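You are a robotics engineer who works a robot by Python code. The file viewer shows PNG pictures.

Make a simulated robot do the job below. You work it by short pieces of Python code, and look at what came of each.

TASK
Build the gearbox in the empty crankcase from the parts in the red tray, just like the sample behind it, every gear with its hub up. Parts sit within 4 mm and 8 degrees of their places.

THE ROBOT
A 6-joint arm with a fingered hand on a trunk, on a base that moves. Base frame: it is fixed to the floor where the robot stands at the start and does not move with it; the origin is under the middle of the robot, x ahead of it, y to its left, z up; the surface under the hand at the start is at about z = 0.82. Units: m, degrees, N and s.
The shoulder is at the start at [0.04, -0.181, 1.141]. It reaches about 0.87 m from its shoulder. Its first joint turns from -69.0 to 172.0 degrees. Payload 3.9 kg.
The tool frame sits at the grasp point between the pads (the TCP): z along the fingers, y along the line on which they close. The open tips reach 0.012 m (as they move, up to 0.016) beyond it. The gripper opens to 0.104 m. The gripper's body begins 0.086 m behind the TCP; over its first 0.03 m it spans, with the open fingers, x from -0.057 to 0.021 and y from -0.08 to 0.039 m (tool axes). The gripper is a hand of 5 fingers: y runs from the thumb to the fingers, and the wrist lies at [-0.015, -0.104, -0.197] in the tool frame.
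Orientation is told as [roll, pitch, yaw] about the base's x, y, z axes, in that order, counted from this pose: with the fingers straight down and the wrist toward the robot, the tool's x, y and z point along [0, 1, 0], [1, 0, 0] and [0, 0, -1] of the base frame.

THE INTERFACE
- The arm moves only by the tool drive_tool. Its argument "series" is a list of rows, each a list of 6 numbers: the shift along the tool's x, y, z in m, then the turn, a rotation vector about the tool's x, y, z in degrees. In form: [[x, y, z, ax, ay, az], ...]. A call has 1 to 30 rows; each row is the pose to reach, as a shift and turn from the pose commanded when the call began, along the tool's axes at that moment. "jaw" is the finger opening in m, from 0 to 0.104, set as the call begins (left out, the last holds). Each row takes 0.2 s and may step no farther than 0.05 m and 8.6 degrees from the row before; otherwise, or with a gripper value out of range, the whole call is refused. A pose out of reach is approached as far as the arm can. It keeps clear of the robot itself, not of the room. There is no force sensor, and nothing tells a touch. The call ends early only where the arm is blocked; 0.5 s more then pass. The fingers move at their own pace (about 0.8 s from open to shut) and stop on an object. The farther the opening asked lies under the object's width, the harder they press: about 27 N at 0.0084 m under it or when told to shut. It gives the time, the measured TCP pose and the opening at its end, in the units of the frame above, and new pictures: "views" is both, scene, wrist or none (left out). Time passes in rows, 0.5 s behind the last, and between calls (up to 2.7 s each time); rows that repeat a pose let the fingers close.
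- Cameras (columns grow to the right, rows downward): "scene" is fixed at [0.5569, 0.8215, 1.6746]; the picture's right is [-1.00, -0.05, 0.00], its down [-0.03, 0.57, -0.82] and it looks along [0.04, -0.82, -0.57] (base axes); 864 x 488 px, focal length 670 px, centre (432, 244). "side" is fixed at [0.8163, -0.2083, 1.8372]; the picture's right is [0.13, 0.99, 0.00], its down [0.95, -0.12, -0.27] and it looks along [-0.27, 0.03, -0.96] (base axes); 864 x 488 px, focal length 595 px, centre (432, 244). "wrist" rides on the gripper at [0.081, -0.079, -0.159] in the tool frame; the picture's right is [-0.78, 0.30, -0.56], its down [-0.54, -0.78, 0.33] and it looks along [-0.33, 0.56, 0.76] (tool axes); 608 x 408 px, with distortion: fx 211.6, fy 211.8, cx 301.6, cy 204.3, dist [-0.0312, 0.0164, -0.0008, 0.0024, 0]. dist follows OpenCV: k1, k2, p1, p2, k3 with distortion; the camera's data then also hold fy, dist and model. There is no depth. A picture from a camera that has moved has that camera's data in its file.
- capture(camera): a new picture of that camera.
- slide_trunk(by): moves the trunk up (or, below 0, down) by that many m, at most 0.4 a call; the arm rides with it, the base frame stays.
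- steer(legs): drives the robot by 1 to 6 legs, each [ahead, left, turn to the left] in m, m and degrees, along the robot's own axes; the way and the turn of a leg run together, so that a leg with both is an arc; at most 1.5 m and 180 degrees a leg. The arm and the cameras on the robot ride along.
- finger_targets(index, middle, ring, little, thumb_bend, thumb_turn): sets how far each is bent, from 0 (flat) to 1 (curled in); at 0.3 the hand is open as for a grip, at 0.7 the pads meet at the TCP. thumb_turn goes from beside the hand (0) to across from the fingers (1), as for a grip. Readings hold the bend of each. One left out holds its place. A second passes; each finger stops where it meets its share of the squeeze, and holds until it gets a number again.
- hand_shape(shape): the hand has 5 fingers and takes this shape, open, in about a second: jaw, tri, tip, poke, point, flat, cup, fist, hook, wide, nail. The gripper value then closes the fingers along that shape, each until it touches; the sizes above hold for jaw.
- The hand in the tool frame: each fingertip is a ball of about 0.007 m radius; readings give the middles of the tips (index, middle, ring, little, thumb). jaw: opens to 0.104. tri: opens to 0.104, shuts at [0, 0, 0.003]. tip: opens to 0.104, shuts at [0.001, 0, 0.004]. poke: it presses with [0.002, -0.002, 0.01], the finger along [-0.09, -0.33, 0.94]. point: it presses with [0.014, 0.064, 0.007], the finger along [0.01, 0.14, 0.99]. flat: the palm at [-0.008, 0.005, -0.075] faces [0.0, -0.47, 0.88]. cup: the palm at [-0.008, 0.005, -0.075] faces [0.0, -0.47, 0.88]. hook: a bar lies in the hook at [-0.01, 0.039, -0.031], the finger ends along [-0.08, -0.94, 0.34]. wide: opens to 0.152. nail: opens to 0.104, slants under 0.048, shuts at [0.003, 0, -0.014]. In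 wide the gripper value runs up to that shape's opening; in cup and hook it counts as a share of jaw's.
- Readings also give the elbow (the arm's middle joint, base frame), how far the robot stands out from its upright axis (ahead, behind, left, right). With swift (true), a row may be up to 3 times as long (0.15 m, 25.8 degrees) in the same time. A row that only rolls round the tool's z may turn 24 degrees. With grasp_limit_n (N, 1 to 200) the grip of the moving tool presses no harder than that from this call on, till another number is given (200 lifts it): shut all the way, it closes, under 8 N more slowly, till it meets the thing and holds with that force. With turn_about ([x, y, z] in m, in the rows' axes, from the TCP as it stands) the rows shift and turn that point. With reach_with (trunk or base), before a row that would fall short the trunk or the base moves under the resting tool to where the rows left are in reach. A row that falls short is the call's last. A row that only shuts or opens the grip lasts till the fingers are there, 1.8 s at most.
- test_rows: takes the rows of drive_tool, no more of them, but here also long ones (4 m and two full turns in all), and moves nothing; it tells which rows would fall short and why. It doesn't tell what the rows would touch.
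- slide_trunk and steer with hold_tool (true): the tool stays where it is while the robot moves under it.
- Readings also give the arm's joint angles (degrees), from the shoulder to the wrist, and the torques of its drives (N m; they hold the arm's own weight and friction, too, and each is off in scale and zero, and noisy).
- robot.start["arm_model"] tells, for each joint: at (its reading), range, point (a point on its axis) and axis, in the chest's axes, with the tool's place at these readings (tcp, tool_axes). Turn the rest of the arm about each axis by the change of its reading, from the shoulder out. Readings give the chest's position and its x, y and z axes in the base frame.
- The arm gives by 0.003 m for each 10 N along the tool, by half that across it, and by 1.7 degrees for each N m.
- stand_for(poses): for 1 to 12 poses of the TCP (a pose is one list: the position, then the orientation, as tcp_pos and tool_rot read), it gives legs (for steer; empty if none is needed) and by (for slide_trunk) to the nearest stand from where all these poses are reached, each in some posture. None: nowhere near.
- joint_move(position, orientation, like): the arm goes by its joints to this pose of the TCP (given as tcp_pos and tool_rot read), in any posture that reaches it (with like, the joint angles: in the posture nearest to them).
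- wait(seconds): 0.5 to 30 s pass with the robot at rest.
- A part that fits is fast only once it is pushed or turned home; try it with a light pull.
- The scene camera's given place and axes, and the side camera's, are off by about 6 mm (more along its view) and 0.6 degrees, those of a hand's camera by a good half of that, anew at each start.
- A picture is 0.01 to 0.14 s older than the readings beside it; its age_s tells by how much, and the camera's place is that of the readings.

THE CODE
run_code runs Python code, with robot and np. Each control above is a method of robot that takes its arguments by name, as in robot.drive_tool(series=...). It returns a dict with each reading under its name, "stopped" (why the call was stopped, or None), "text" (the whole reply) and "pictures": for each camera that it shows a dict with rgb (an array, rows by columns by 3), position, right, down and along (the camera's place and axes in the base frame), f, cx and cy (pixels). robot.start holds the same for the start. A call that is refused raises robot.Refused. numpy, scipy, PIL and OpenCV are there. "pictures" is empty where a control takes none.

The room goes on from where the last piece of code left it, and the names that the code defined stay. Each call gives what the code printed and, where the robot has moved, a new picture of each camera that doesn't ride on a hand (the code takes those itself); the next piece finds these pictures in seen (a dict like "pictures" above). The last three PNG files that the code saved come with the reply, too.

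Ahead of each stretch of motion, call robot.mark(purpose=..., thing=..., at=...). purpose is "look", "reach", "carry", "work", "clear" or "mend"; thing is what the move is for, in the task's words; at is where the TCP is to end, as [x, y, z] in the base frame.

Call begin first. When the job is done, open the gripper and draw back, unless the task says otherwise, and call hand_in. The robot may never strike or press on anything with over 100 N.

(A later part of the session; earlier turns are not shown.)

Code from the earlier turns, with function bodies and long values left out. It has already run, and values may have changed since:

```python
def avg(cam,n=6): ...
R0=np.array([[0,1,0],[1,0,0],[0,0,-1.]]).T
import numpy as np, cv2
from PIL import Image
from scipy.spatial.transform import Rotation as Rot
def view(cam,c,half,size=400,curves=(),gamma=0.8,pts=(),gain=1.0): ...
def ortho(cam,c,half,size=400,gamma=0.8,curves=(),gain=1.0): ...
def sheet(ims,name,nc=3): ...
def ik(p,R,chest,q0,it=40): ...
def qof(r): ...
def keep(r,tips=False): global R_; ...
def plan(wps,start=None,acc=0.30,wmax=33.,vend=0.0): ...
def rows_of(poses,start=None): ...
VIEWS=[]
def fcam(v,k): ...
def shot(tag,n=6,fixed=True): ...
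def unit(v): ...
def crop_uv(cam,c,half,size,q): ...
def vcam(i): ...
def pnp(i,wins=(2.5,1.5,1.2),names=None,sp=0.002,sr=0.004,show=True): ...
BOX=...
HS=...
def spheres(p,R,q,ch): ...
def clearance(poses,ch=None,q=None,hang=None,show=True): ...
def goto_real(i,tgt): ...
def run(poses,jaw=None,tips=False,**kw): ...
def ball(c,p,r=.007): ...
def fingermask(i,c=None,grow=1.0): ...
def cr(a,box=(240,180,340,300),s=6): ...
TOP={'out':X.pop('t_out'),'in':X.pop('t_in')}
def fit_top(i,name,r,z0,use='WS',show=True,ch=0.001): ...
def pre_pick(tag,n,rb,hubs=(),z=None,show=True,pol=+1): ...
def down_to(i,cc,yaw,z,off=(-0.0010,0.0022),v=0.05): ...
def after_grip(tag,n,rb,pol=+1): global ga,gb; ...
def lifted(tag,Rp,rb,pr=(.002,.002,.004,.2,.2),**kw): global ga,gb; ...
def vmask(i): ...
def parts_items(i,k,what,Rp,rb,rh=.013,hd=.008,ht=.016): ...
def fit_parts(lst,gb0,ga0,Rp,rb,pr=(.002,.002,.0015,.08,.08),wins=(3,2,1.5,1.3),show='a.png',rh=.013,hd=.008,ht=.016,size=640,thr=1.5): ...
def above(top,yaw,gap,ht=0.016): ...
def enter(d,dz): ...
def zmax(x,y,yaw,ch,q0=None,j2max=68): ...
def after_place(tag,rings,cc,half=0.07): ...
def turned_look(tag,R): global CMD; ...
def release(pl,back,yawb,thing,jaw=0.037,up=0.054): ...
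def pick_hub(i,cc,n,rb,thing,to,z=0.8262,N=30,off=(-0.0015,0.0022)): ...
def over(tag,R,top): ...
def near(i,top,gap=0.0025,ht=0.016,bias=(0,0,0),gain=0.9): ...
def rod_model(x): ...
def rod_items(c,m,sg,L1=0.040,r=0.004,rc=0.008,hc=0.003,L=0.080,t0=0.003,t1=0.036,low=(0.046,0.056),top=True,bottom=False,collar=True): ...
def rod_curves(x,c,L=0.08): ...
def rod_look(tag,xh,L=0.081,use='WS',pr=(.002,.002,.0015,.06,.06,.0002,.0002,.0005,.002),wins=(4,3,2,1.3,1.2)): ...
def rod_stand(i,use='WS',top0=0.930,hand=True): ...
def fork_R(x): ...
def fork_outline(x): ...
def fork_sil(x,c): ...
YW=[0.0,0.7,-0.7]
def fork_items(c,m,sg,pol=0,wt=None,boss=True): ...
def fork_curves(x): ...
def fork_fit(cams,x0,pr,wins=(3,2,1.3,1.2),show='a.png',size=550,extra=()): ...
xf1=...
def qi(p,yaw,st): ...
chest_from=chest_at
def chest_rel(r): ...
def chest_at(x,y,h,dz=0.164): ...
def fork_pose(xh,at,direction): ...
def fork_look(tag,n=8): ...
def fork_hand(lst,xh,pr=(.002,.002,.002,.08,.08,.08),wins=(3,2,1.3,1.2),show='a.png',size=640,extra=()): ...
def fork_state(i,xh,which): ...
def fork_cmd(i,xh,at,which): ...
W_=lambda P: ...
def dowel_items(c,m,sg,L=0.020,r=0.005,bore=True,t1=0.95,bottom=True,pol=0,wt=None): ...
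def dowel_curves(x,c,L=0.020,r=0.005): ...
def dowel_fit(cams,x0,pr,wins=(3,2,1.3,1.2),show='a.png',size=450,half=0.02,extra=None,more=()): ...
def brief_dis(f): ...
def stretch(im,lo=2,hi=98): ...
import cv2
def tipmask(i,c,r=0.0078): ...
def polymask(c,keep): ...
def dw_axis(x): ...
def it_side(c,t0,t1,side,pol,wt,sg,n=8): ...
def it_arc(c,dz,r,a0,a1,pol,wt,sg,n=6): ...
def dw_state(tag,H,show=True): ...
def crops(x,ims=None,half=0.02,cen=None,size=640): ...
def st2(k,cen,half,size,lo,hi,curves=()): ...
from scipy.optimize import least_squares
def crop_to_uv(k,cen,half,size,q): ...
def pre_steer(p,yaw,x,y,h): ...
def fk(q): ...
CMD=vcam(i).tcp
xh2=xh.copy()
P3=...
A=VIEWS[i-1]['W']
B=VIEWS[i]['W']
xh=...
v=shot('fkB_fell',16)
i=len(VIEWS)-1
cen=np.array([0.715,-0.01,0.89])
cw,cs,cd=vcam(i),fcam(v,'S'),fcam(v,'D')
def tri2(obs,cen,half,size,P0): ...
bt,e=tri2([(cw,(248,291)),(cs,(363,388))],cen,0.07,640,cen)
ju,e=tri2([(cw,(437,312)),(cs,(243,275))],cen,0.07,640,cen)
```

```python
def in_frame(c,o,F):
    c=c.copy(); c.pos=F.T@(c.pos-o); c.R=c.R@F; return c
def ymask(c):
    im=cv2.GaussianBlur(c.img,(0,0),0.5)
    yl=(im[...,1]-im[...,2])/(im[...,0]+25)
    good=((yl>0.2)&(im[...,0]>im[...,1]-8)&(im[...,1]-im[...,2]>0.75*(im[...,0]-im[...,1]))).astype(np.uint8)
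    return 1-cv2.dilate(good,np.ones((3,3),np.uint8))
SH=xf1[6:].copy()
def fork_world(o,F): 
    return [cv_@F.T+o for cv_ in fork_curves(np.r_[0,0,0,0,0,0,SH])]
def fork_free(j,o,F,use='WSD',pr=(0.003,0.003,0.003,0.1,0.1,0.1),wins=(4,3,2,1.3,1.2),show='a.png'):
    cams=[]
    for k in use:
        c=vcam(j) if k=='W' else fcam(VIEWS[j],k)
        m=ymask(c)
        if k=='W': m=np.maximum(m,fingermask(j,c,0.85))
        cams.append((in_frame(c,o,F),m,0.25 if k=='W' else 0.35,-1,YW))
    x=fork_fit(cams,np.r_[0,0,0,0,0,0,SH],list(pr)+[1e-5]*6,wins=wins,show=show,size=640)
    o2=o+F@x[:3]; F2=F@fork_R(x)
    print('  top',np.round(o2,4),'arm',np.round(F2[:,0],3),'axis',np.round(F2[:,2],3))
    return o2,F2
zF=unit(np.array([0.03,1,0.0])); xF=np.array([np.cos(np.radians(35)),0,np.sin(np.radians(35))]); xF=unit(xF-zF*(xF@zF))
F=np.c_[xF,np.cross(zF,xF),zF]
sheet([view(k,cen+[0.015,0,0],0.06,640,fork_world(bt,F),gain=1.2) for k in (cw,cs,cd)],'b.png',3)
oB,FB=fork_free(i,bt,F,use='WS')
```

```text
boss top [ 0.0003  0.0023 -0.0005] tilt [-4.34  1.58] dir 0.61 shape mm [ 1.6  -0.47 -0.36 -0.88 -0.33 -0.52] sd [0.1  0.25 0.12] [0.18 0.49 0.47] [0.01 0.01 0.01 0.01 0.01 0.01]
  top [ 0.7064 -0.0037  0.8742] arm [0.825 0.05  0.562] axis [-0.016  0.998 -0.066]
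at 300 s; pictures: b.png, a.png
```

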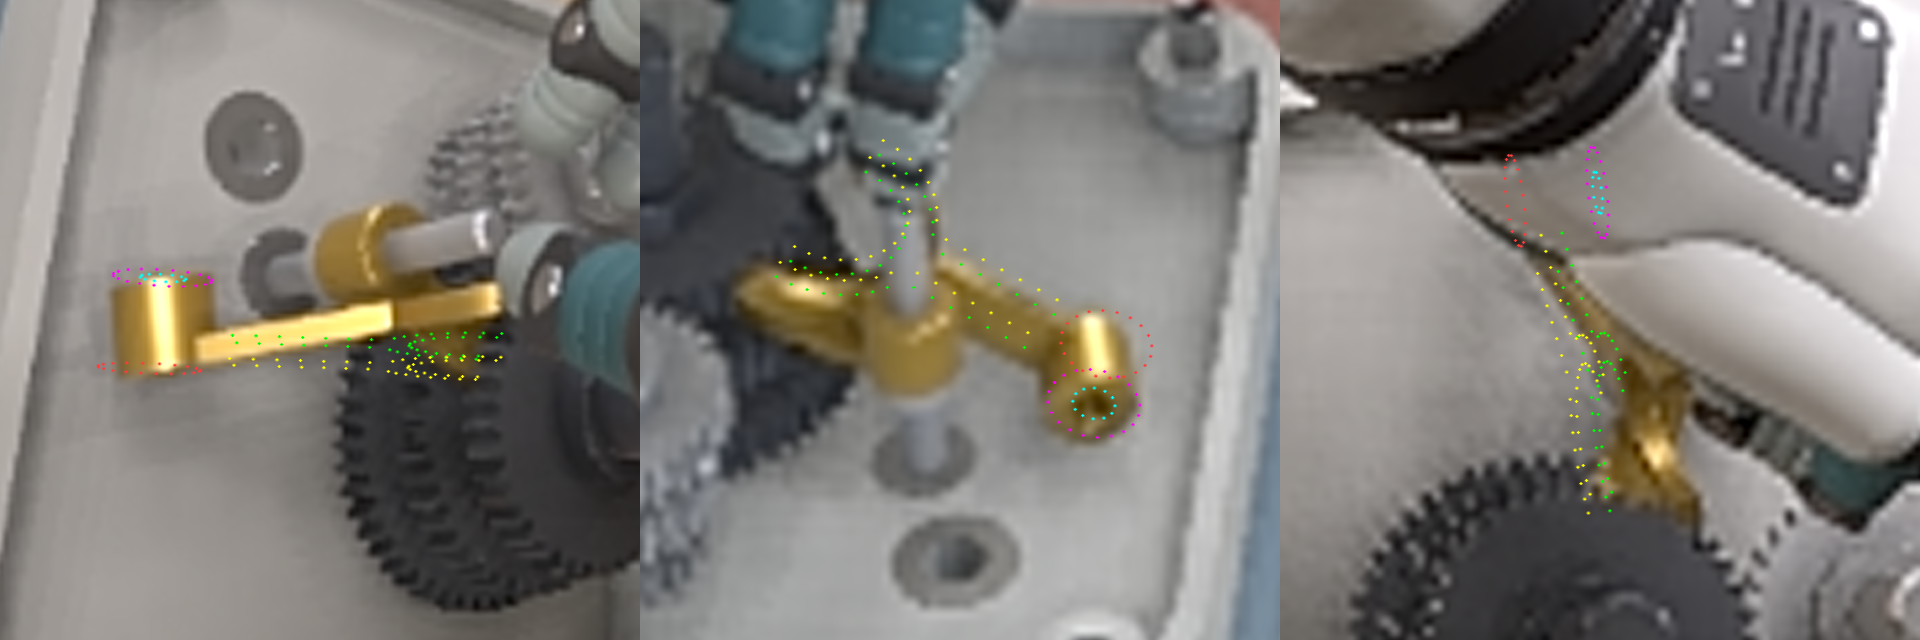

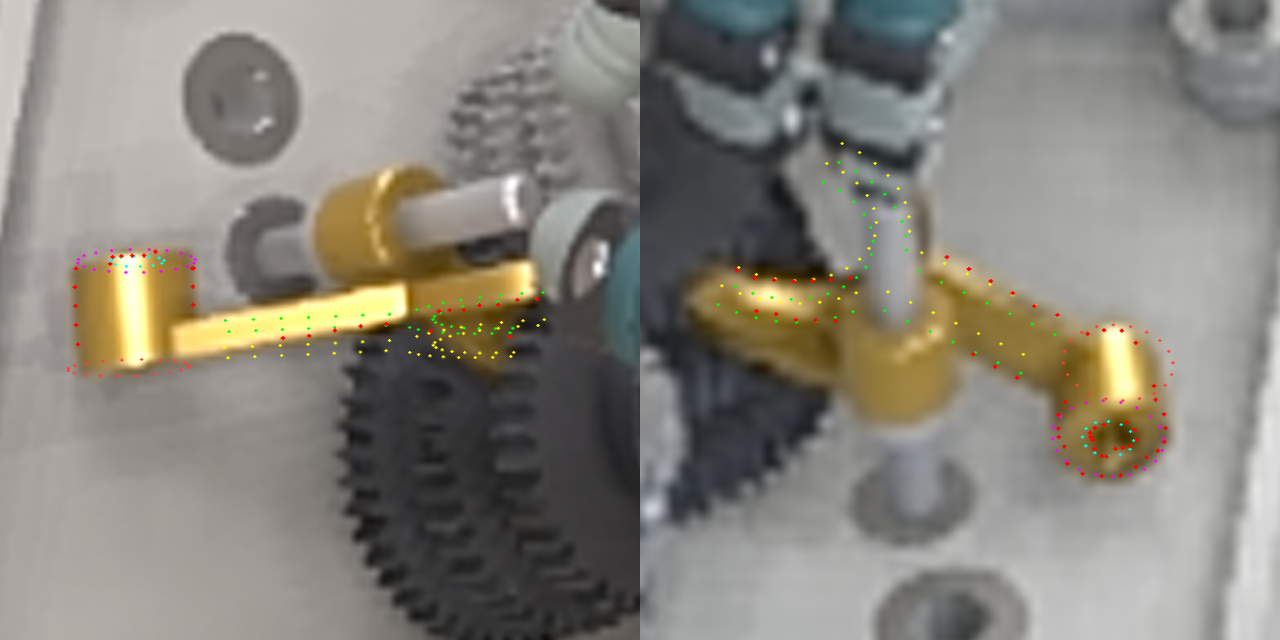

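```python
zF=unit(np.array([-0.15,1,-0.05])); xF=np.array([np.cos(np.radians(34)),0.15,np.sin(np.radians(34))]); xF=unit(xF-zF*(xF@zF))
F=np.c_[xF,np.cross(zF,xF),zF]
oB,FB=fork_free(i,np.array([0.7058,-0.0035,0.8745]),F,use='WS',wins=(3,2,1.3,1.2),show=None)
sheet([view(k,cen+[0.015,0,0],0.055,640,fork_world(oB,FB),gain=1.2) for k in (cw,cs,cd)],'b.png',3)
Q_=fork_world(oB,FB)
print('prong pts',np.round(Q_[3][[14,22,37,45]],4)); print('centre',oB+FB@[0.0598,0,-0.014], 'boss bottom',oB-0.016*FB[:,2])
```

```text
boss top [-0.0001 -0.0008  0.0004] tilt [  0.83 -10.05] dir -9.9 shape mm [ 1.6  -0.47 -0.36 -0.88 -0.33 -0.51] sd [0.09 0.2  0.05] [0.15 0.44 0.41] [0.01 0.01 0.01 0.01 0.01 0.01]
  top [ 0.7053 -0.0032  0.8751] arm [0.72  0.098 0.687] axis [-0.229  0.968  0.102]
prong pts [[ 0.7648 -0.0067  0.9012]
 [ 0.7613 -0.0079  0.9048]
 [ 0.7395 -0.0156  0.929 ]
 [ 0.7428 -0.0144  0.9252]]
centre [ 0.7516 -0.0108  0.9147] boss bottom [ 0.7089 -0.0186  0.8734]
at 300 s; pictures: b.png
```

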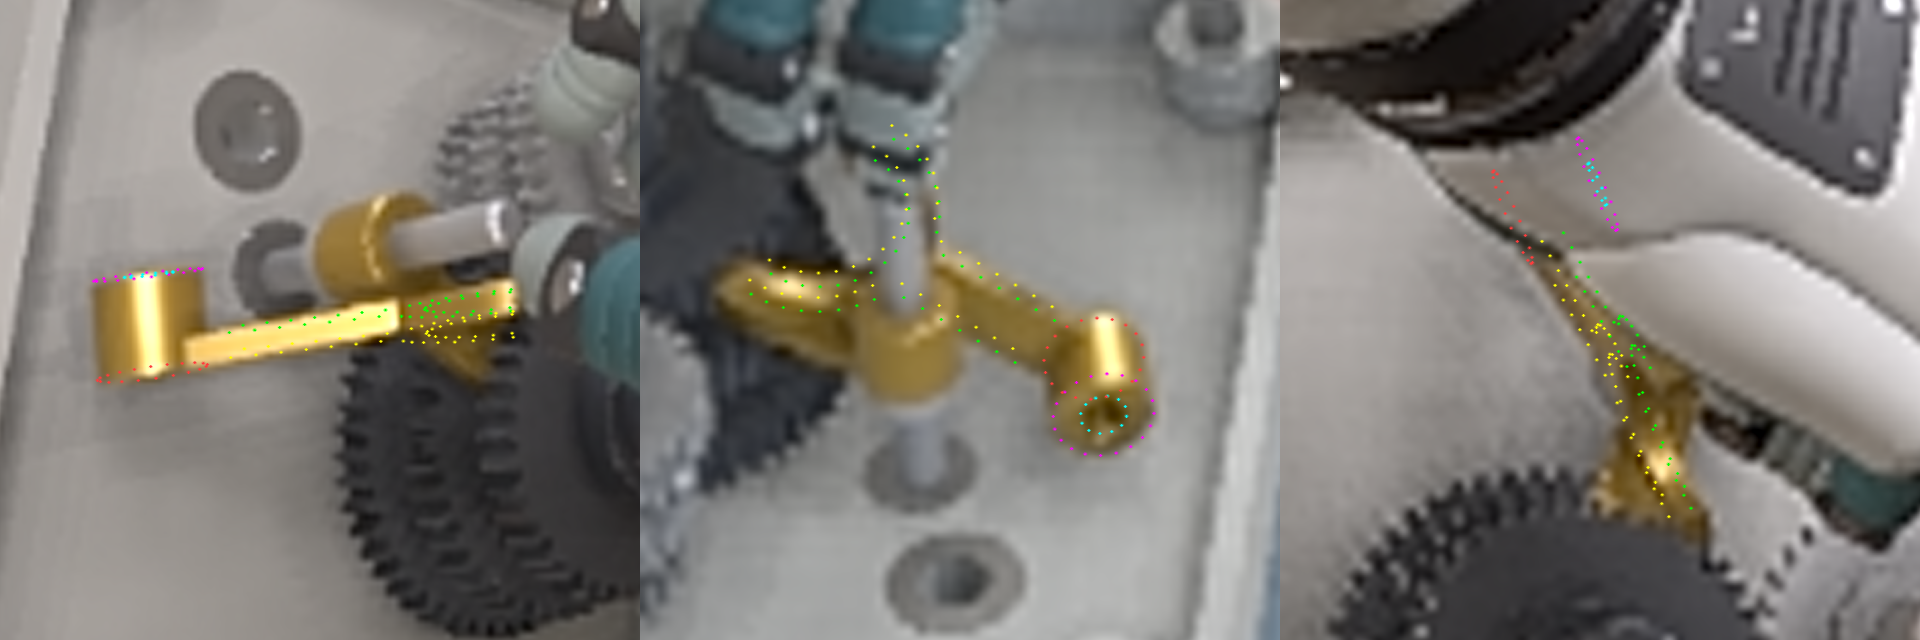

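```python
bc=oB-0.008*FB[:,2]; print(bc, np.degrees(np.arctan2(-FB[1,2],-FB[0,2])))
st=tuple(R_['robot x, y, heading'])+(0.164,)
for yw in (-60,-70,-77,-85):
    print(yw,[qi(np.r_[bc[:2],z],yw,st) for z in (0.877,0.91,0.95)])
for h in (45,55):
  for yw in (-77,):
    print(h,yw,[qi(np.r_[bc[:2],z],yw,(0.02,-0.033,h,0.164)) for z in (0.877,0.91,0.95)])
print()
for yw in (-60,-70,-80,-90):
    print(yw,[qi(np.array([0.67,-0.325,z]),yw,st) for z in (0.835,0.87,0.92)])
for yw in (-20,-10,0,10):
    print(yw,[qi(np.array([0.67,-0.335,z]),yw,st) for z in (0.835,0.87,0.92)])
```

```text
[ 0.7071 -0.0109  0.8743] -76.66535158412434
-60 [[43, 8, 43, -31, -88, 95], [43, 8, 49, -31, -94, 91], [44, 9, 55, -31, -99, 87]]
-70 [[49, 7, 32, -31, -90, 105], [48, 8, 40, -31, -96, 101], [49, 8, 47, -31, -102, 97]]
-77 [None, [52, 8, 32, -30, -97, 108], [52, 8, 40, -31, -103, 104]]
-85 [None, None, [57, 8, 31, -29, -104, 113]]
45 -77 [[45, 14, 39, -24, -97, 110], [44, 15, 46, -24, -103, 107], [45, 15, 52, -25, -109, 104]]
55 -77 [[32, 26, 55, -12, -106, 113], [32, 27, 60, -11, -111, 111], None]

-60 [[1, 43, 75, 7, -81, 95], [-1, 48, 82, 12, -86, 96], [-5, 57, 90, 20, -91, 100]]
-70 [[6, 41, 70, 4, -86, 100], [4, 45, 77, 9, -92, 100], [2, 52, 85, 16, -98, 102]]
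-80 [[12, 39, 65, 3, -91, 105], [10, 43, 72, 6, -97, 105], [9, 48, 80, 12, -104, 106]]
-90 [[18, 37, 58, 1, -94, 111], [16, 41, 65, 4, -100, 110], [15, 45, 74, 9, -108, 110]]
-20 [[-21, 58, 84, 21, -49, 75], [-31, 70, 90, 25, -47, 87], None]
-10 [[-25, 61, 84, 25, -40, 68], None, None]
0 [[-27, 64, 83, 32, -31, 57], None, None]
10 [[-29, 66, 82, 43, -25, 41], None, None]
at 300 s; pictures: none, as the robot has not moved
```

```python
def hand_R(yaw,roll=0,pitch=0):
    return Rot.from_euler('z',yaw,degrees=True).as_matrix()@Rot.from_euler('y',pitch,degrees=True).as_matrix()@Rot.from_euler('x',roll,degrees=True).as_matrix()@R0
def qR(p,R,st,q0=(20,30,70,0,-85,60)):
    ch=chest_from(*st[:3]); q,e,_=ik(np.array(p),R,ch,q0,80)
    return (np.round(q).astype(int).tolist() if e<1e-3 else None)
brief_dis(chest_from)
print(np.round(hand_R(-77,20)[:,2],2))
for h in (30,34,38.4):
    st=(0.0179,-0.0306,h)
    print('h',h)
    for rl in (15,20,25): print('  pick',rl,[qR(np.r_[bc[:2],z],hand_R(-77,rl),st) for z in (0.877,0.95)])
    for rl in (-12,-5): print('  lay',rl,[qR([0.673,-0.293,z],hand_R(-90,rl),st) for z in (0.835,0.90)])
    for yw in (-10,-20): print('  regrip',yw,[qR([0.673,-0.31,z],hand_R(yw),st) for z in (0.837,0.87,0.90)])
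    print('  place',[qR(np.r_[TOP['rod'][:2],z],hand_R(22),st) for z in (0.92,0.97)])
ims=[ortho(k,np.array([0.72,-0.01,z]),0.06,600,curves=[np.array([[x,y,z] for x in (0.68,0.69,0.70) for y in np.arange(-0.06,0.05,0.005)])],gain=1.2) for k,z in ((cw,0.881),(cs,0.881))]
sheet(ims,'a.png',2)
```

```text
## chest_at (x, y, h)
R_ 'robot x, y, heading' [] unpack_sequence =>bx, by; =>bh; chest_of + NULL R_ C1 =>c0; Rot .from_euler 'z' h, bh - True ('degrees',) C3 .as_matrix C0 =>Rz; np .array x, y 0 blist:3 C1 Rz, c0 0 [] bx, by 0 blist:3 - @ + Rz, c0 1 [] @ btuple:2 return_value
[ 0.33  0.08 -0.94]
h 30
  pick 15 [[47, -2, 35, -42, -83, 120], [47, -3, 49, -41, -94, 111]]
  pick 20 [[42, -3, 41, -44, -81, 122], [43, -3, 54, -43, -91, 113]]
  pick 25 [[38, -3, 46, -46, -79, 124], [39, -4, 58, -46, -88, 115]]
  lay -12 [None, [45, 24, 38, -18, -102, 94]]
  lay -5 [[39, 23, 36, -17, -91, 103], [37, 25, 52, -15, -104, 98]]
  regrip -10 [[1, 42, 81, 18, -55, 43], [-1, 46, 87, 21, -59, 46], [-2, 51, 91, 24, -62, 48]]
  regrip -20 [[3, 39, 80, 10, -60, 53], [2, 43, 86, 13, -65, 54], [1, 46, 91, 17, -68, 56]]
  place [[39, 10, 65, 6, -67, 4], [41, 11, 71, 6, -75, 4]]
h 34
  pick 15 [[43, 1, 42, -39, -86, 118], [43, 2, 55, -39, -97, 110]]
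  pick 20 [[39, 1, 48, -41, -84, 121], [40, 1, 59, -41, -94, 112]]
  pick 25 [[35, 1, 52, -43, -82, 124], [37, 1, 63, -43, -91, 115]]
  lay -12 [[44, 27, 25, -15, -91, 100], [38, 30, 46, -12, -106, 95]]
  lay -5 [[33, 27, 44, -11, -95, 104], [31, 31, 58, -9, -106, 101]]
  regrip -10 [[-8, 49, 84, 20, -51, 53], [-12, 55, 90, 24, -54, 57], [-16, 62, 94, 28, -54, 63]]
  regrip -20 [[-5, 46, 83, 14, -58, 61], [-8, 51, 89, 18, -61, 64], [-11, 57, 94, 22, -63, 68]]
  place [[35, 15, 70, 9, -68, 7], [37, 16, 76, 9, -76, 7]]
h 38.4
  pick 15 [[38, 6, 49, -35, -90, 118], [40, 7, 61, -35, -100, 110]]
  pick 20 [[35, 5, 54, -37, -88, 120], [36, 6, 65, -37, -97, 112]]
  pick 25 [[32, 5, 58, -39, -85, 124], [33, 6, 69, -39, -94, 115]]
  lay -12 [[35, 32, 36, -7, -96, 101], [31, 36, 53, -3, -109, 98]]
  lay -5 [[25, 33, 51, -4, -98, 107], [23, 37, 64, 0, -109, 105]]
  regrip -10 [[-21, 58, 86, 22, -45, 66], [-30, 69, 92, 25, -43, 78], None]
  regrip -20 [[-17, 54, 86, 18, -54, 73], [-23, 63, 92, 22, -54, 81], None]
  place [[30, 21, 75, 12, -69, 11], [32, 23, 81, 13, -77, 12]]
at 300 s; pictures: a.png
```

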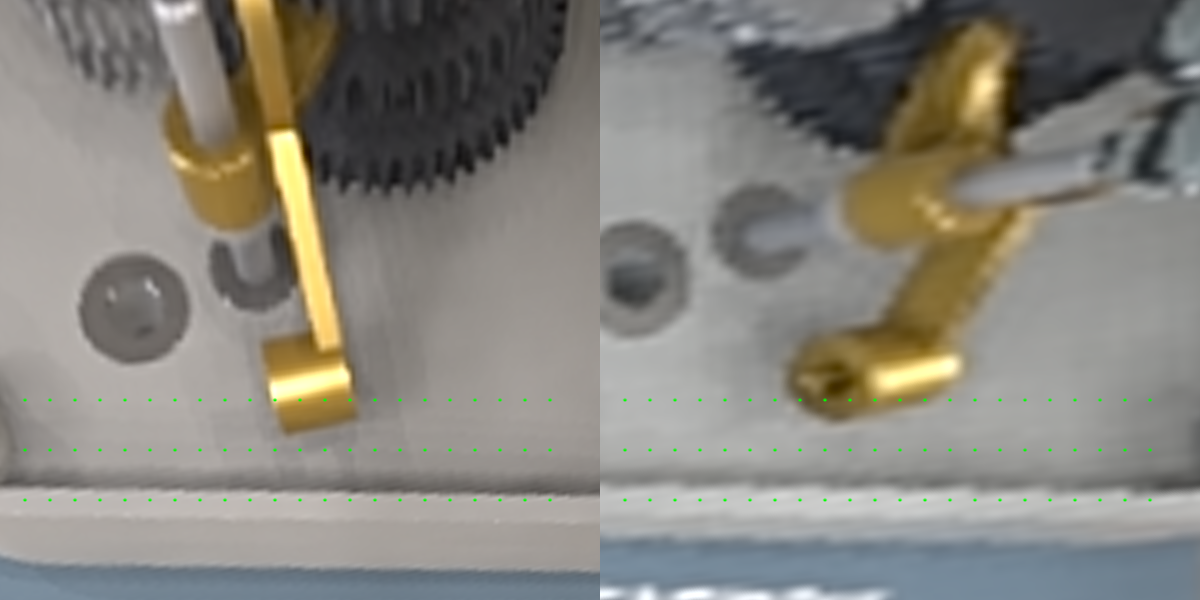

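```python
robot.mark(purpose='mend',thing='upper shift fork',at=[0.706,-0.011,0.878])
Rp_=hand_R(-77,25)
p,R=CMD
# two stages so that no single turn is near 180 degrees
P=plan([(p+[-0.004,0,0.018],R,0.1,0.008),(np.array([0.712,-0.008,0.972]),hand_R(-5,5),0.12,0.01),(np.array([0.700,-0.012,0.935]),Rp_,0.1)],wmax=38)
clearance(P)
obs=np.vstack(fork_world(oB,FB)+[TOP['rod'][None],TOP['in'][None],TOP['out'][None]])
tips=np.array(R_['fingertips'])
print([round(float(np.min(np.linalg.norm((tips@RR.T+pp)[:,None]-obs[None],axis=2))),3) for pp,RR in P])
print(robot.test_rows(series=rows_of(P[:30]))['text'][:60],len(P))
```

```text
rows 22 err 0.0 qmin [ 24.   5.  69. -39. -93. -37.] qmax [ 32.  32.  91.  44. -70. 117.] qend [ 32.   5.  69. -39. -93. 117.] near {'sign': (0.014, 21, 12)}
[0.029, 0.039, 0.041, 0.041, 0.04, 0.04, 0.04, 0.04, 0.04, 0.04, 0.04, 0.039, 0.037, 0.035, 0.033, 0.031, 0.029, 0.027, 0.026, 0.026, 0.026, 0.026]
every row is in reach
fingertips at the last pose, as now be 22
at 300 s; pictures: scene, side
```

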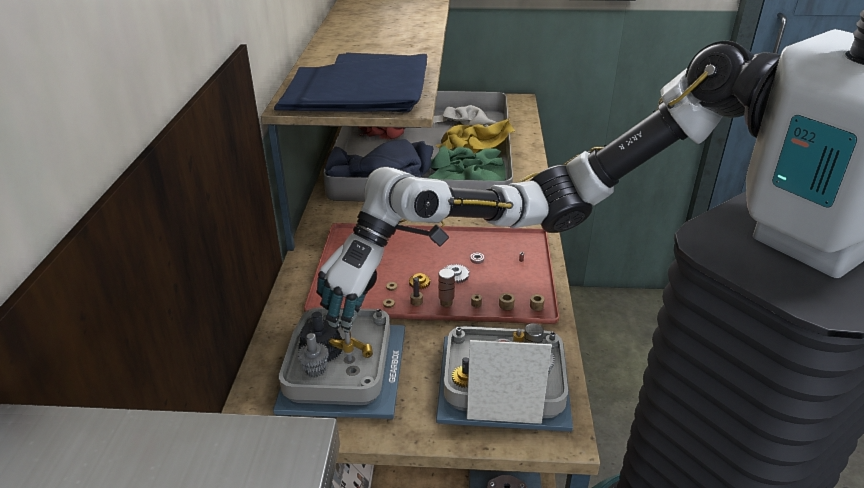

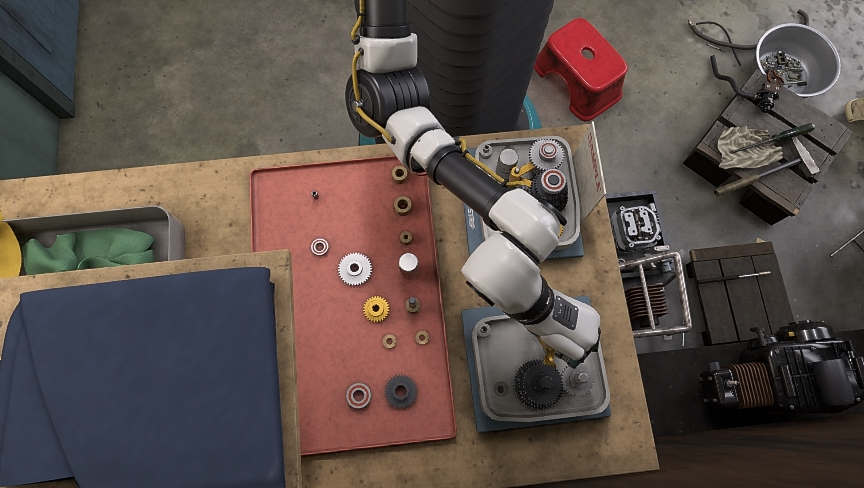

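```python
def clr(p,R,st,dz=0.0,q0=(20,30,70,0,-85,60)):
    ch=chest_from(*st[:3]); ch=(ch[0]+[0,0,dz],ch[1]); q,e,_=ik(np.array(p),R,ch,q0,80)
    if e>1e-3: return None
    S=spheres(np.array(p),R,q,ch); out={}
    for n,(lo,hi) in BOX.items():
        if n=='table': continue
        d=np.linalg.norm(np.maximum(0,np.maximum(np.array(lo)-S[:,:3],S[:,:3]-np.array(hi))),axis=1)-S[:,3]
        if d.min()<0.05: out[n]=(round(float(d.min()),3),int(d.argmin()))
    return np.round(q).astype(int).tolist(),out
pg=np.r_[bc[:2],0.877]
for h in (38.4,46,52,58):
    for rl in (0,8,15,25):
        print(h,rl,clr(pg,hand_R(-77,rl),(0.0179,-0.0306,h)),clr(pg+[0,0,0.05],hand_R(-77,rl),(0.0179,-0.0306,h)))
print(HS)
```

```text
38.4 0 ([54, 7, 23, -31, -91, 113], {'sign': (0.03, 16)}) ([52, 7, 37, -31, -100, 107], {})
38.4 8 ([44, 6, 41, -32, -92, 114], {'sign': (0.012, 17)}) ([44, 7, 50, -33, -99, 109], {'sign': (0.043, 16)})
38.4 15 ([38, 6, 49, -35, -90, 118], {'sample2': (0.047, 12), 'sign': (-0.008, 17)}) ([39, 6, 58, -35, -97, 112], {'sign': (0.033, 17)})
38.4 25 ([32, 5, 58, -39, -85, 124], {'sample2': (0.019, 12), 'sign': (-0.028, 12)}) ([32, 5, 66, -39, -92, 118], {'sample2': (0.047, 14), 'sign': (0.009, 12)})
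46 0 ([43, 15, 41, -23, -99, 110], {'sign': (0.018, 16)}) ([43, 16, 51, -24, -107, 106], {'sign': (0.048, 15)})
46 8 ([36, 15, 53, -25, -98, 114], {'sign': (0.01, 17)}) ([37, 16, 61, -25, -105, 110], {'sign': (0.038, 16)})
46 15 ([31, 14, 60, -27, -95, 119], {'sample2': (0.038, 14), 'sign': (-0.009, 17)}) ([32, 15, 67, -27, -103, 114], {'sign': (0.031, 17)})
46 25 ([25, 13, 67, -31, -90, 125], {'sample2': (0.018, 12), 'sign': (-0.029, 12)}) ([26, 15, 74, -31, -97, 120], {'sample2': (0.038, 18), 'sign': (0.008, 12)})
52 0 ([35, 22, 52, -16, -104, 112], {'sign': (0.016, 16)}) ([36, 24, 60, -16, -112, 108], {'sign': (0.047, 16)})
52 8 ([29, 22, 61, -17, -102, 117], {'sample2': (0.046, 14), 'sign': (0.01, 17)}) ([30, 24, 69, -17, -110, 113], {'sign': (0.04, 16)})
52 15 ([24, 22, 68, -19, -100, 122], {'sample2': (0.033, 14), 'sign': (-0.007, 17)}) ([25, 24, 75, -19, -107, 118], {'sign': (0.031, 17)})
52 25 ([18, 21, 74, -24, -94, 129], {'sample2': (0.017, 14), 'sign': (-0.032, 12)}) ([19, 23, 81, -22, -102, 125], {'sample2': (0.038, 14), 'sign': (0.006, 12)})
58 0 ([27, 30, 60, -6, -108, 115], {'sign': (0.022, 16)}) ([27, 33, 68, -5, -116, 113], {})
58 8 ([21, 30, 69, -7, -106, 122], {'sample2': (0.046, 14), 'sign': (0.012, 17)}) ([21, 33, 76, -5, -114, 119], {'sign': (0.048, 17)})
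58 15 ([16, 30, 75, -10, -103, 127], {'sample2': (0.037, 14), 'sign': (-0.002, 12)}) ([17, 33, 82, -7, -111, 125], {'sign': (0.034, 12)})
58 25 ([10, 29, 80, -15, -98, 135], {'sample2': (0.016, 12), 'sign': (-0.036, 12)}) ([10, 33, 88, -12, -106, 133], {'sign': (0.004, 12)})
[[ 0.     0.02  -0.02   0.022]
 [ 0.    -0.025 -0.025  0.018]
 [-0.03   0.02  -0.04   0.026]
 [ 0.005  0.035 -0.05   0.02 ]
 [-0.015  0.02  -0.085  0.038]
 [ 0.    -0.045 -0.07   0.02 ]
 [-0.015 -0.02  -0.11   0.04 ]
 [-0.015 -0.05  -0.14   0.04 ]
 [ 0.081 -0.079 -0.159  0.025]
 [ 0.04  -0.075 -0.16   0.015]]
at 300 s; pictures: none, as the robot has not moved
```

```python
q0=qof(R_)
for h in (38.4,44,50):
    for rl in (-15,-25,-35):
        print(h,rl,clr(pg,hand_R(103,rl),(0.0179,-0.0306,h),q0=q0),clr(pg+[0,0,0.06],hand_R(103,rl),(0.0179,-0.0306,h),q0=q0))
print(np.round(hand_R(103,-25)[:,2],2))
for yw in (30,45,60):
  for rl in (0,8):
    print('lay',yw,rl,[clr([0.675,-0.30,z],hand_R(yw,rl),(0.0179,-0.0306,38.4),q0=q0) for z in (0.835,0.87)])
```

```text
38.4 -15 ([33, 31, 64, 60, -78, -84], {}) ([33, 34, 73, 62, -84, -76], {})
38.4 -25 ([23, 33, 75, 61, -69, -84], {}) ([24, 37, 84, 62, -74, -77], {})
38.4 -35 ([16, 34, 83, 61, -58, -87], {}) ([16, 38, 91, 61, -62, -78], {})
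44 -15 ([23, 40, 70, 69, -74, -79], {}) ([23, 45, 79, 71, -78, -71], {})
44 -25 ([14, 43, 80, 69, -62, -79], {}) ([14, 48, 89, 71, -65, -71], {})
44 -35 ([6, 44, 87, 67, -50, -81], {}) ([5, 51, 95, 68, -51, -72], {})
50 -15 ([11, 51, 76, 80, -65, -75], {}) ([9, 59, 84, 84, -66, -68], {})
50 -25 ([1, 55, 85, 79, -50, -75], {}) ([-3, 65, 93, 84, -48, -67], {})
50 -35 ([-8, 56, 91, 75, -36, -74], {}) ([-15, 70, 99, 78, -30, -63], {})
[ 0.41  0.1  -0.91]
lay 30 0 [([-21, 66, 81, 70, -28, -1], {'bracket': (0.035, 10)}), ([-36, 80, 87, 73, -17, 13], {'shelf': (0.017, 10), 'bracket': (0.005, 10)})]
lay 30 8 [([-16, 66, 74, 92, -33, -19], {'shelf': (0.041, 12), 'bracket': (0.034, 12)}), ([-26, 77, 80, 102, -26, -15], {'shelf': (0.009, 12), 'bracket': (0.001, 10)})]
lay 45 0 [([-14, 66, 73, 94, -37, -37], {'shelf': (0.034, 12), 'bracket': (0.028, 12)}), ([-23, 76, 79, 103, -30, -34], {'shelf': (0.001, 12), 'bracket': (-0.005, 10)})]
lay 45 8 [([-3, 63, 62, 100, -50, -46], {'shelf': (0.027, 12), 'bracket': (0.007, 12)}), ([-11, 70, 69, 108, -46, -42], {'shelf': (-0.006, 12), 'bracket': (-0.023, 12)})]
lay 60 0 [([-2, 62, 62, 100, -53, -62], {'shelf': (0.023, 12), 'bracket': (0.005, 12)}), ([-9, 70, 69, 107, -50, -58], {'shelf': (-0.011, 12), 'bracket': (-0.022, 12)})]
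lay 60 8 [([14, 58, 45, 95, -68, -68], {'shelf': (0.022, 12), 'bracket': (-0.0, 12)}), ([6, 63, 55, 101, -66, -61], {'shelf': (-0.012, 12), 'bracket': (-0.033, 12)})]
at 300 s; pictures: none, as the robot has not moved
```

```python
st=(0.0179,-0.0306,38.4)
for xy in ((0.705,-0.295),(0.715,-0.29)):
  for yw in (5,15,25):
    for rl in (-10,0):
        print('lay',xy,yw,rl,[clr([*xy,z],hand_R(yw,rl),st,q0=q0) for z in (0.835,0.86)])
for yw in (-75,-85,-92): print('regrip',yw,[clr([0.70,-0.295,z],hand_R(yw),st) for z in (0.837,0.87,0.92)])
```

```text
lay (0.705, -0.295) 5 -10 [([-7, 50, 79, 21, -48, 36], {}), ([-10, 55, 84, 24, -50, 40], {'shelf': (0.042, 10)})]
lay (0.705, -0.295) 5 0 [([-10, 55, 78, 36, -40, 36], {'bracket': (0.045, 10)}), ([-15, 60, 83, 37, -40, 41], {'shelf': (0.028, 10), 'bracket': (0.025, 10)})]
lay (0.705, -0.295) 15 -10 [([-9, 53, 79, 30, -42, 25], {}), ([-13, 58, 84, 32, -43, 30], {'shelf': (0.033, 10), 'bracket': (0.037, 10)})]
lay (0.705, -0.295) 15 0 [([-11, 57, 77, 48, -36, 19], {'bracket': (0.036, 10)}), ([-15, 63, 81, 49, -36, 25], {'shelf': (0.026, 10), 'bracket': (0.014, 10)})]
lay (0.705, -0.295) 25 -10 [([-11, 56, 79, 41, -37, 11], {'bracket': (0.044, 10)}), ([-15, 61, 83, 42, -37, 17], {'shelf': (0.028, 10), 'bracket': (0.024, 10)})]
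lay (0.705, -0.295) 25 0 [([-9, 59, 74, 63, -36, -1], {'bracket': (0.03, 10)}), ([-14, 65, 79, 64, -34, 5], {'shelf': (0.026, 10), 'bracket': (0.006, 10)})]
lay (0.715, -0.29) 5 -10 [([-3, 48, 76, 21, -49, 33], {}), ([-6, 52, 81, 23, -51, 36], {'shelf': (0.045, 10)})]
lay (0.715, -0.29) 5 0 [([-6, 53, 76, 36, -42, 32], {'bracket': (0.045, 10)}), ([-10, 58, 80, 38, -43, 37], {'shelf': (0.029, 10), 'bracket': (0.026, 10)})]
lay (0.715, -0.29) 15 -10 [([-6, 51, 77, 30, -43, 22], {}), ([-9, 56, 81, 32, -45, 26], {'shelf': (0.035, 10), 'bracket': (0.038, 10)})]
lay (0.715, -0.29) 15 0 [([-6, 55, 74, 48, -38, 16], {'bracket': (0.036, 10)}), ([-10, 60, 79, 49, -38, 21], {'shelf': (0.026, 10), 'bracket': (0.014, 10)})]
lay (0.715, -0.29) 25 -10 [([-7, 54, 77, 41, -39, 7], {'bracket': (0.044, 10)}), ([-11, 59, 81, 42, -39, 12], {'shelf': (0.029, 10), 'bracket': (0.024, 10)})]
lay (0.715, -0.29) 25 0 [([-5, 57, 72, 62, -38, -4], {'bracket': (0.03, 10)}), ([-9, 62, 76, 64, -38, 1], {'shelf': (0.026, 10), 'bracket': (0.006, 10)})]
regrip -75 [([20, 35, 58, -4, -88, 99], {}), ([18, 37, 65, -1, -93, 98], {}), ([18, 41, 73, 2, -101, 97], {})]
regrip -85 [([25, 33, 51, -6, -90, 105], {}), ([24, 36, 58, -3, -97, 104], {}), ([23, 39, 67, -1, -105, 103], {})]
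regrip -92 [([30, 33, 44, -7, -92, 110], {}), ([28, 35, 52, -5, -98, 109], {}), ([27, 38, 61, -2, -107, 107], {})]
at 300 s; pictures: none, as the robot has not moved
```

```python
Rp_=hand_R(103,-30)
p,R=CMD
P=plan([(p+[-0.012,0,0.012],hand_R(74,-16,-4),0.08,0.008),(np.array([0.697,-0.012,0.925]),Rp_,0.08)])
clearance(P)
def hand_clear(P,obs,tips=None):
    tips=np.array(R_['fingertips']) if tips is None else tips
    S=np.vstack([np.c_[tips,np.full(len(tips),0.007)],HS[2:8]])
    out=[]
    for pp,RR in P:
        d=np.linalg.norm((S[:,:3]@RR.T+pp)[:,None]-obs[None],axis=2).min(1)-S[:,3]
        out.append((round(float(d.min()),3),int(d.argmin())))
    return out
print(hand_clear(P,obs))
print(hand_clear([(np.r_[bc[:2]-[0.002,0],0.877],Rp_)],np.vstack([obs[np.linalg.norm(obs-bc,axis=1)>0.02]])))
run(P)
keep(robot.hand_shape(shape='tip'),True)
v=shot('pre_mend',12); i=len(VIEWS)-1; v['S']=avg('scene',12); v['D']=avg('side',12)
v['held']=[np.vstack(fork_world(oB,FB))]
pnp(i)
sheet([view(k,cen+[0.005,0,0],0.055,640,fork_world(oB,FB),gain=1.2) for k in (vcam(i),fcam(v,'S'),fcam(v,'D'))],'b.png',3)
```

```text
rows 7 err 0.0 qmin [ 17.  32.  84.  44. -71. -77.] qmax [ 27.  38.  89.  62. -67. -40.] qend [ 17.  38.  89.  62. -67. -77.] near {}
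[(0.021, 4), (0.026, 1), (0.021, 1), (0.018, 1), (0.018, 1), (0.023, 1), (0.025, 4)]
[(0.006, 5)]
t 302.1 tcp [0.6964, -0.0123, 0.9273] [-29.8, 0.0, 103.0] w 0.007 stop None q [17.1, 37.8, 90.2, 61.4, -67.0, -76.1] base [0.0179, -0.0306, 38.4] chest z 1.309
  off cmd mm [-0.6 -0.3  2.3] deg [-0.04  0.19  0.  ]
t 303.0 tcp [0.6974, -0.012, 0.9267] [-29.9, 0.0, 103.0] w 0.0916 stop None q [17.2, 37.6, 90.1, 61.4, -67.0, -76.2] base [0.0179, -0.0306, 38.4] chest z 1.3089
bend [0.32, 0.92, 0.95, 0.96, 0.34, 0.98] tips [[0.0013, 0.057, 0.0025], [-0.0086, -0.005, -0.046], [-0.0241, -0.0068, -0.055], [-0.0366, -0.0073, -0.0626], [0.0002, -0.0573, 0.0018]]
  view 120 pre_mend settled [ 0.6978 -0.0122  0.9253] [-29.88   0.07 102.85] off cmd mm [ 0.8 -0.2  0.3]
  pnp 120 mm [0.53 0.1  0.55] deg [ 0.01 -0.07  0.05] sd [0.26 0.37 0.22] {'h_kick': (32, 0.08), 'h_drum': (32, 0.08), 'h_dB': (32, 0.13)}
at 310 s; pictures: scene, side, b.png
```

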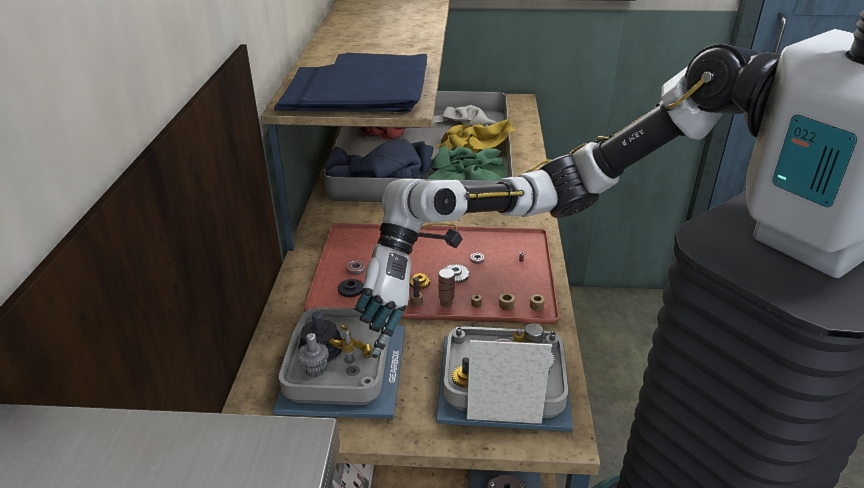

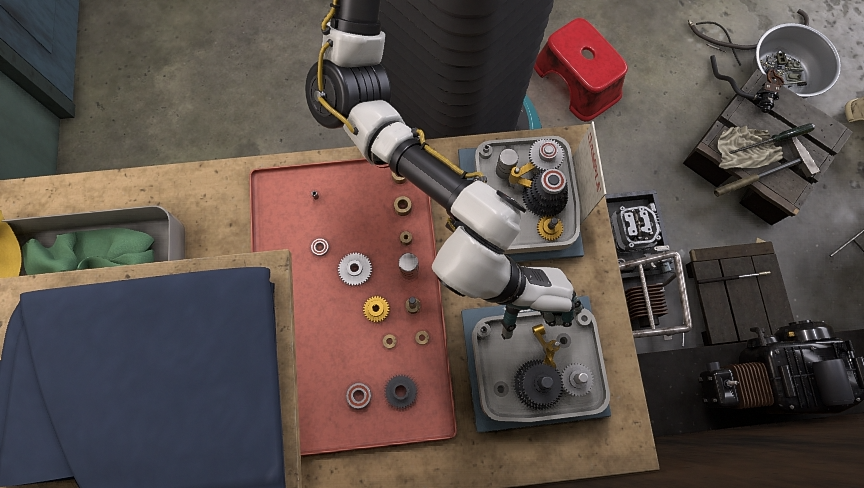

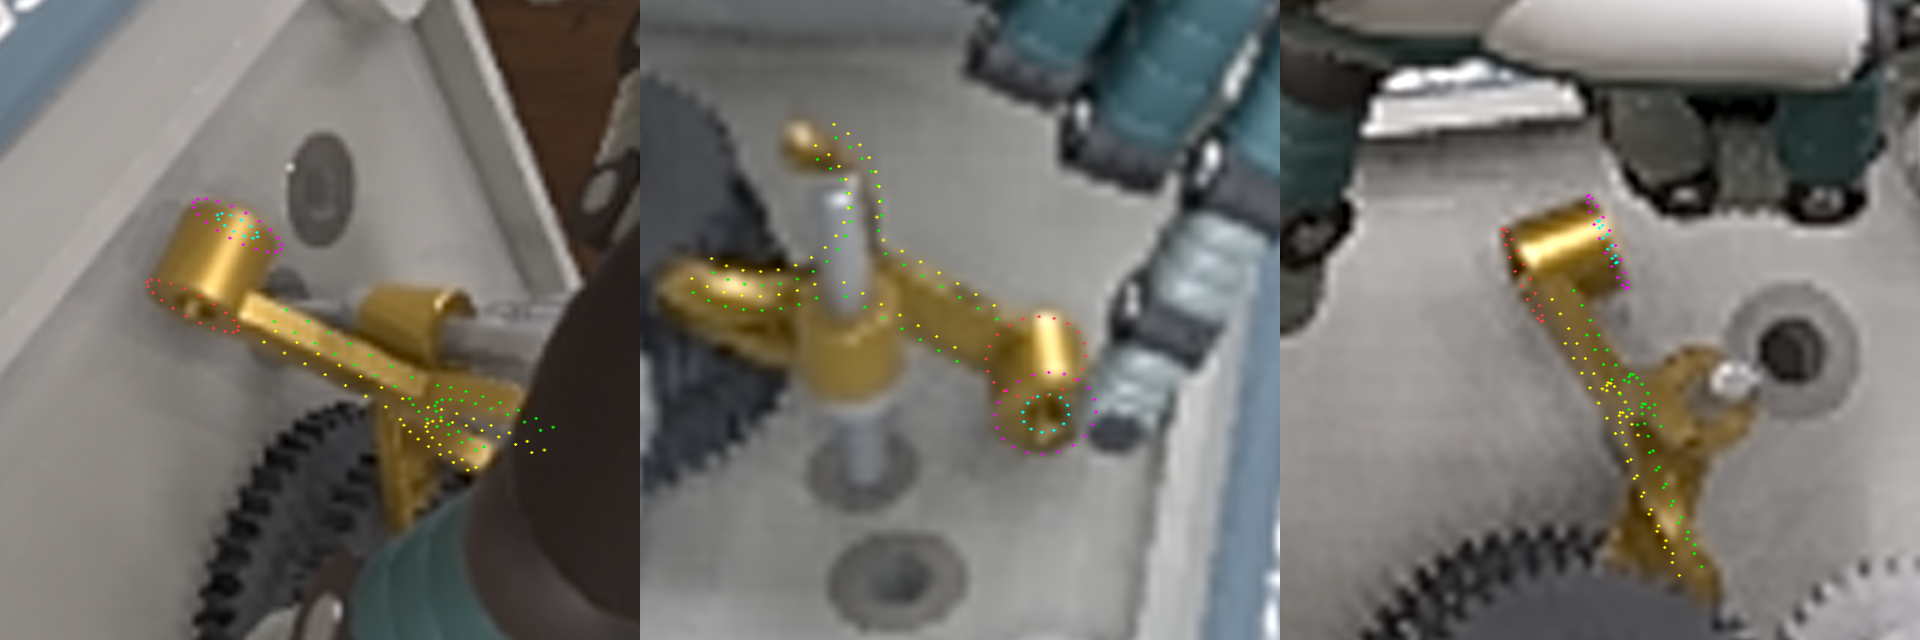

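```python
zF=unit(np.array([-0.17,1,0.0])); xF=np.array([0.72,0.125,0.68]); xF=unit(xF-zF*(xF@zF)); F=np.c_[xF,np.cross(zF,xF),zF]
o=np.array([0.7056,-0.0033,0.8743])
cams=[]
for j,k in ((119,'W'),(120,'W'),(120,'S'),(120,'D')):
    c=vcam(j) if k=='W' else fcam(VIEWS[j],k); m=ymask(c)
    if k=='W': m=np.maximum(m,fingermask(j,c,0.85))
    cams.append((in_frame(c,o,F),m,0.25 if k=='W' else 0.35,-1,YW))
x=fork_fit(cams,np.r_[0,0,0,0,0,0,SH],[0.002,0.002,0.002,0.05,0.05,0.05]+[1e-5]*6,wins=(2,1.5,1.2,1.2),show=None)
oB=o+F@x[:3]; FB=F@fork_R(x); bc=oB-0.008*FB[:,2]; print(oB,FB[:,0],FB[:,2],bc,np.degrees(np.arctan2(FB[1,2],FB[0,2])))
sheet([view(k,cen+[0.005,0,0],0.05,480,fork_world(oB,FB),gain=1.2) for k in (vcam(119),vcam(120),fcam(v,'S'),fcam(v,'D'))],'b.png',2)
```

```text
boss top [ 0.0002 -0.0001  0.0001] tilt [ 1.32 -0.35] dir 2.1 shape mm [ 1.6  -0.47 -0.36 -0.88 -0.33 -0.51] sd [0.07 0.16 0.07] [0.14 0.36 0.26] [0.01 0.01 0.01 0.01 0.01 0.01]
[ 0.7057 -0.0032  0.8745] [0.7495 0.1042 0.6537] [-0.155   0.9877  0.0203] [ 0.7069 -0.0111  0.8743] 98.91952253222415
at 310 s; pictures: b.png
```

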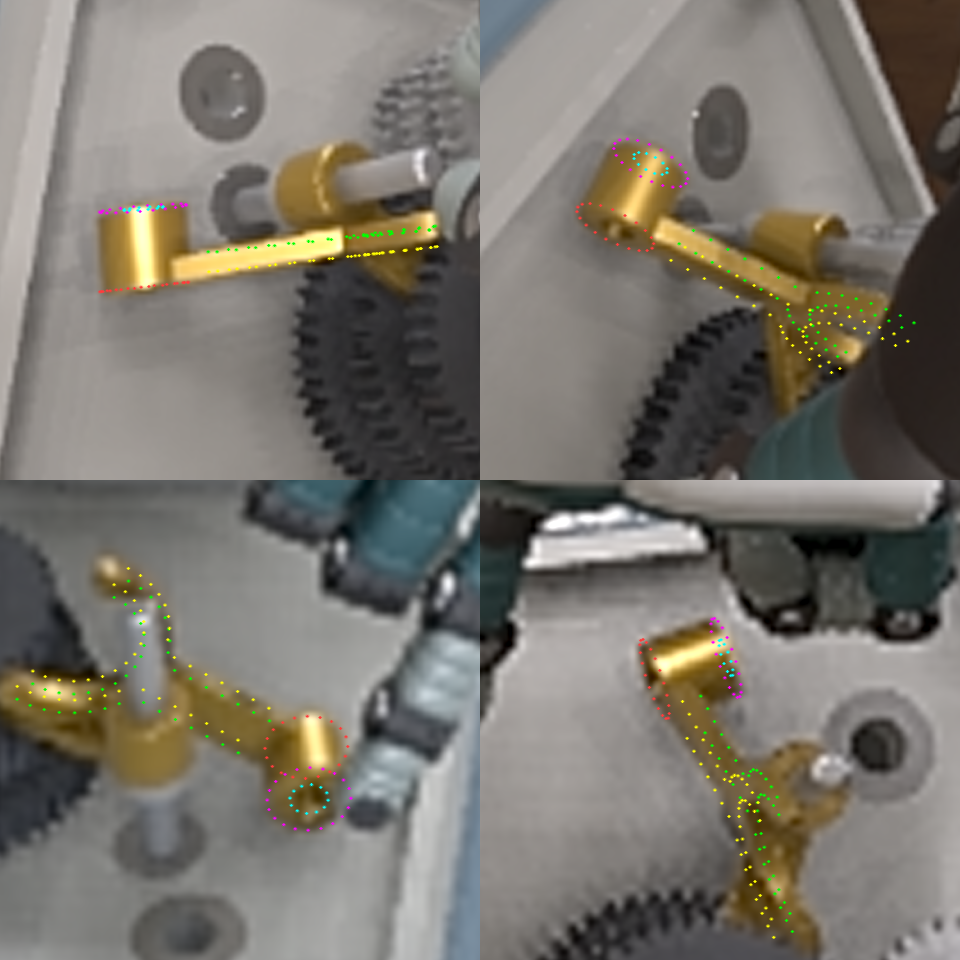

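```python
Rg_=hand_R(101,-30); mid=np.array([0.0006,-0.0006,0.0035])
tg=bc+[0,0,0.001]-Rg_@mid
pc=goto_real(120,tg)
P=plan([(pc+[-0.002,0,0.025],Rg_,0.04,0.006),(pc,Rg_,0.03)],acc=0.2)
clearance(P)
run(P,jaw=0.028,grasp_limit_n=12,tips=True)
v=shot('at_mend',12); i=len(VIEWS)-1; v['S']=avg('scene',12); v['D']=avg('side',12)
v['held']=[np.vstack(fork_world(oB,FB))]
pnp(i)
pt,Rt_=vcam(i).tcp; print('boss centre in tool',Rt_.T@(bc-pt)*1000,'want',mid*1000)
tp=v['tips'][[0,4]]@Rt_.T+pt
sheet([view(k,bc+[0.008,0,0.01],0.05,640,fork_world(oB,FB)+[ball(k,t) for t in tp],gain=1.2) for k in (vcam(i),fcam(v,'S'),fcam(v,'D'))],'b.png',3)
```

```text
rows 8 err 0.0 qmin [ 17.  33.  81.  59. -66. -82.] qmax [ 18.  37.  88.  61. -62. -78.] qend [ 18.  33.  81.  59. -62. -82.] near {}
t 313.4 tcp [0.7045, -0.0115, 0.8781] [-30.1, -0.1, 101.2] w 0.0266 stop None q [17.8, 33.4, 82.3, 59.1, -62.4, -81.8] base [0.0179, -0.0306, 38.4] chest z 1.3089
bend [0.59, 0.93, 0.95, 0.96, 0.6, 1.0] tips [[0.0006, 0.0206, 0.0038], [-0.0091, -0.0036, -0.0468], [-0.0241, -0.0068, -0.055], [-0.0362, -0.0079, -0.0623], [-0.0005, -0.0224, 0.0025]]
  off cmd mm [ 0.2 -0.9  0.3] deg [ 0.12 -0.08  0.2 ]
  view 121 at_mend settled [ 0.7044 -0.0107  0.877 ] [-30.15  -0.13 101.22] off cmd mm [ 0.1 -0.1 -0.8]
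  pnp 121 mm [ 1.05 -0.11  0.69] deg [-0.   -0.04  0.02] sd [1.18 0.36 0.75] {'h_kick': (32, 0.09)}
boss centre in tool [ 0.4765 -0.5662  3.6008] want [ 0.6 -0.6  3.5]
at 313 s; pictures: scene, side, b.png
```

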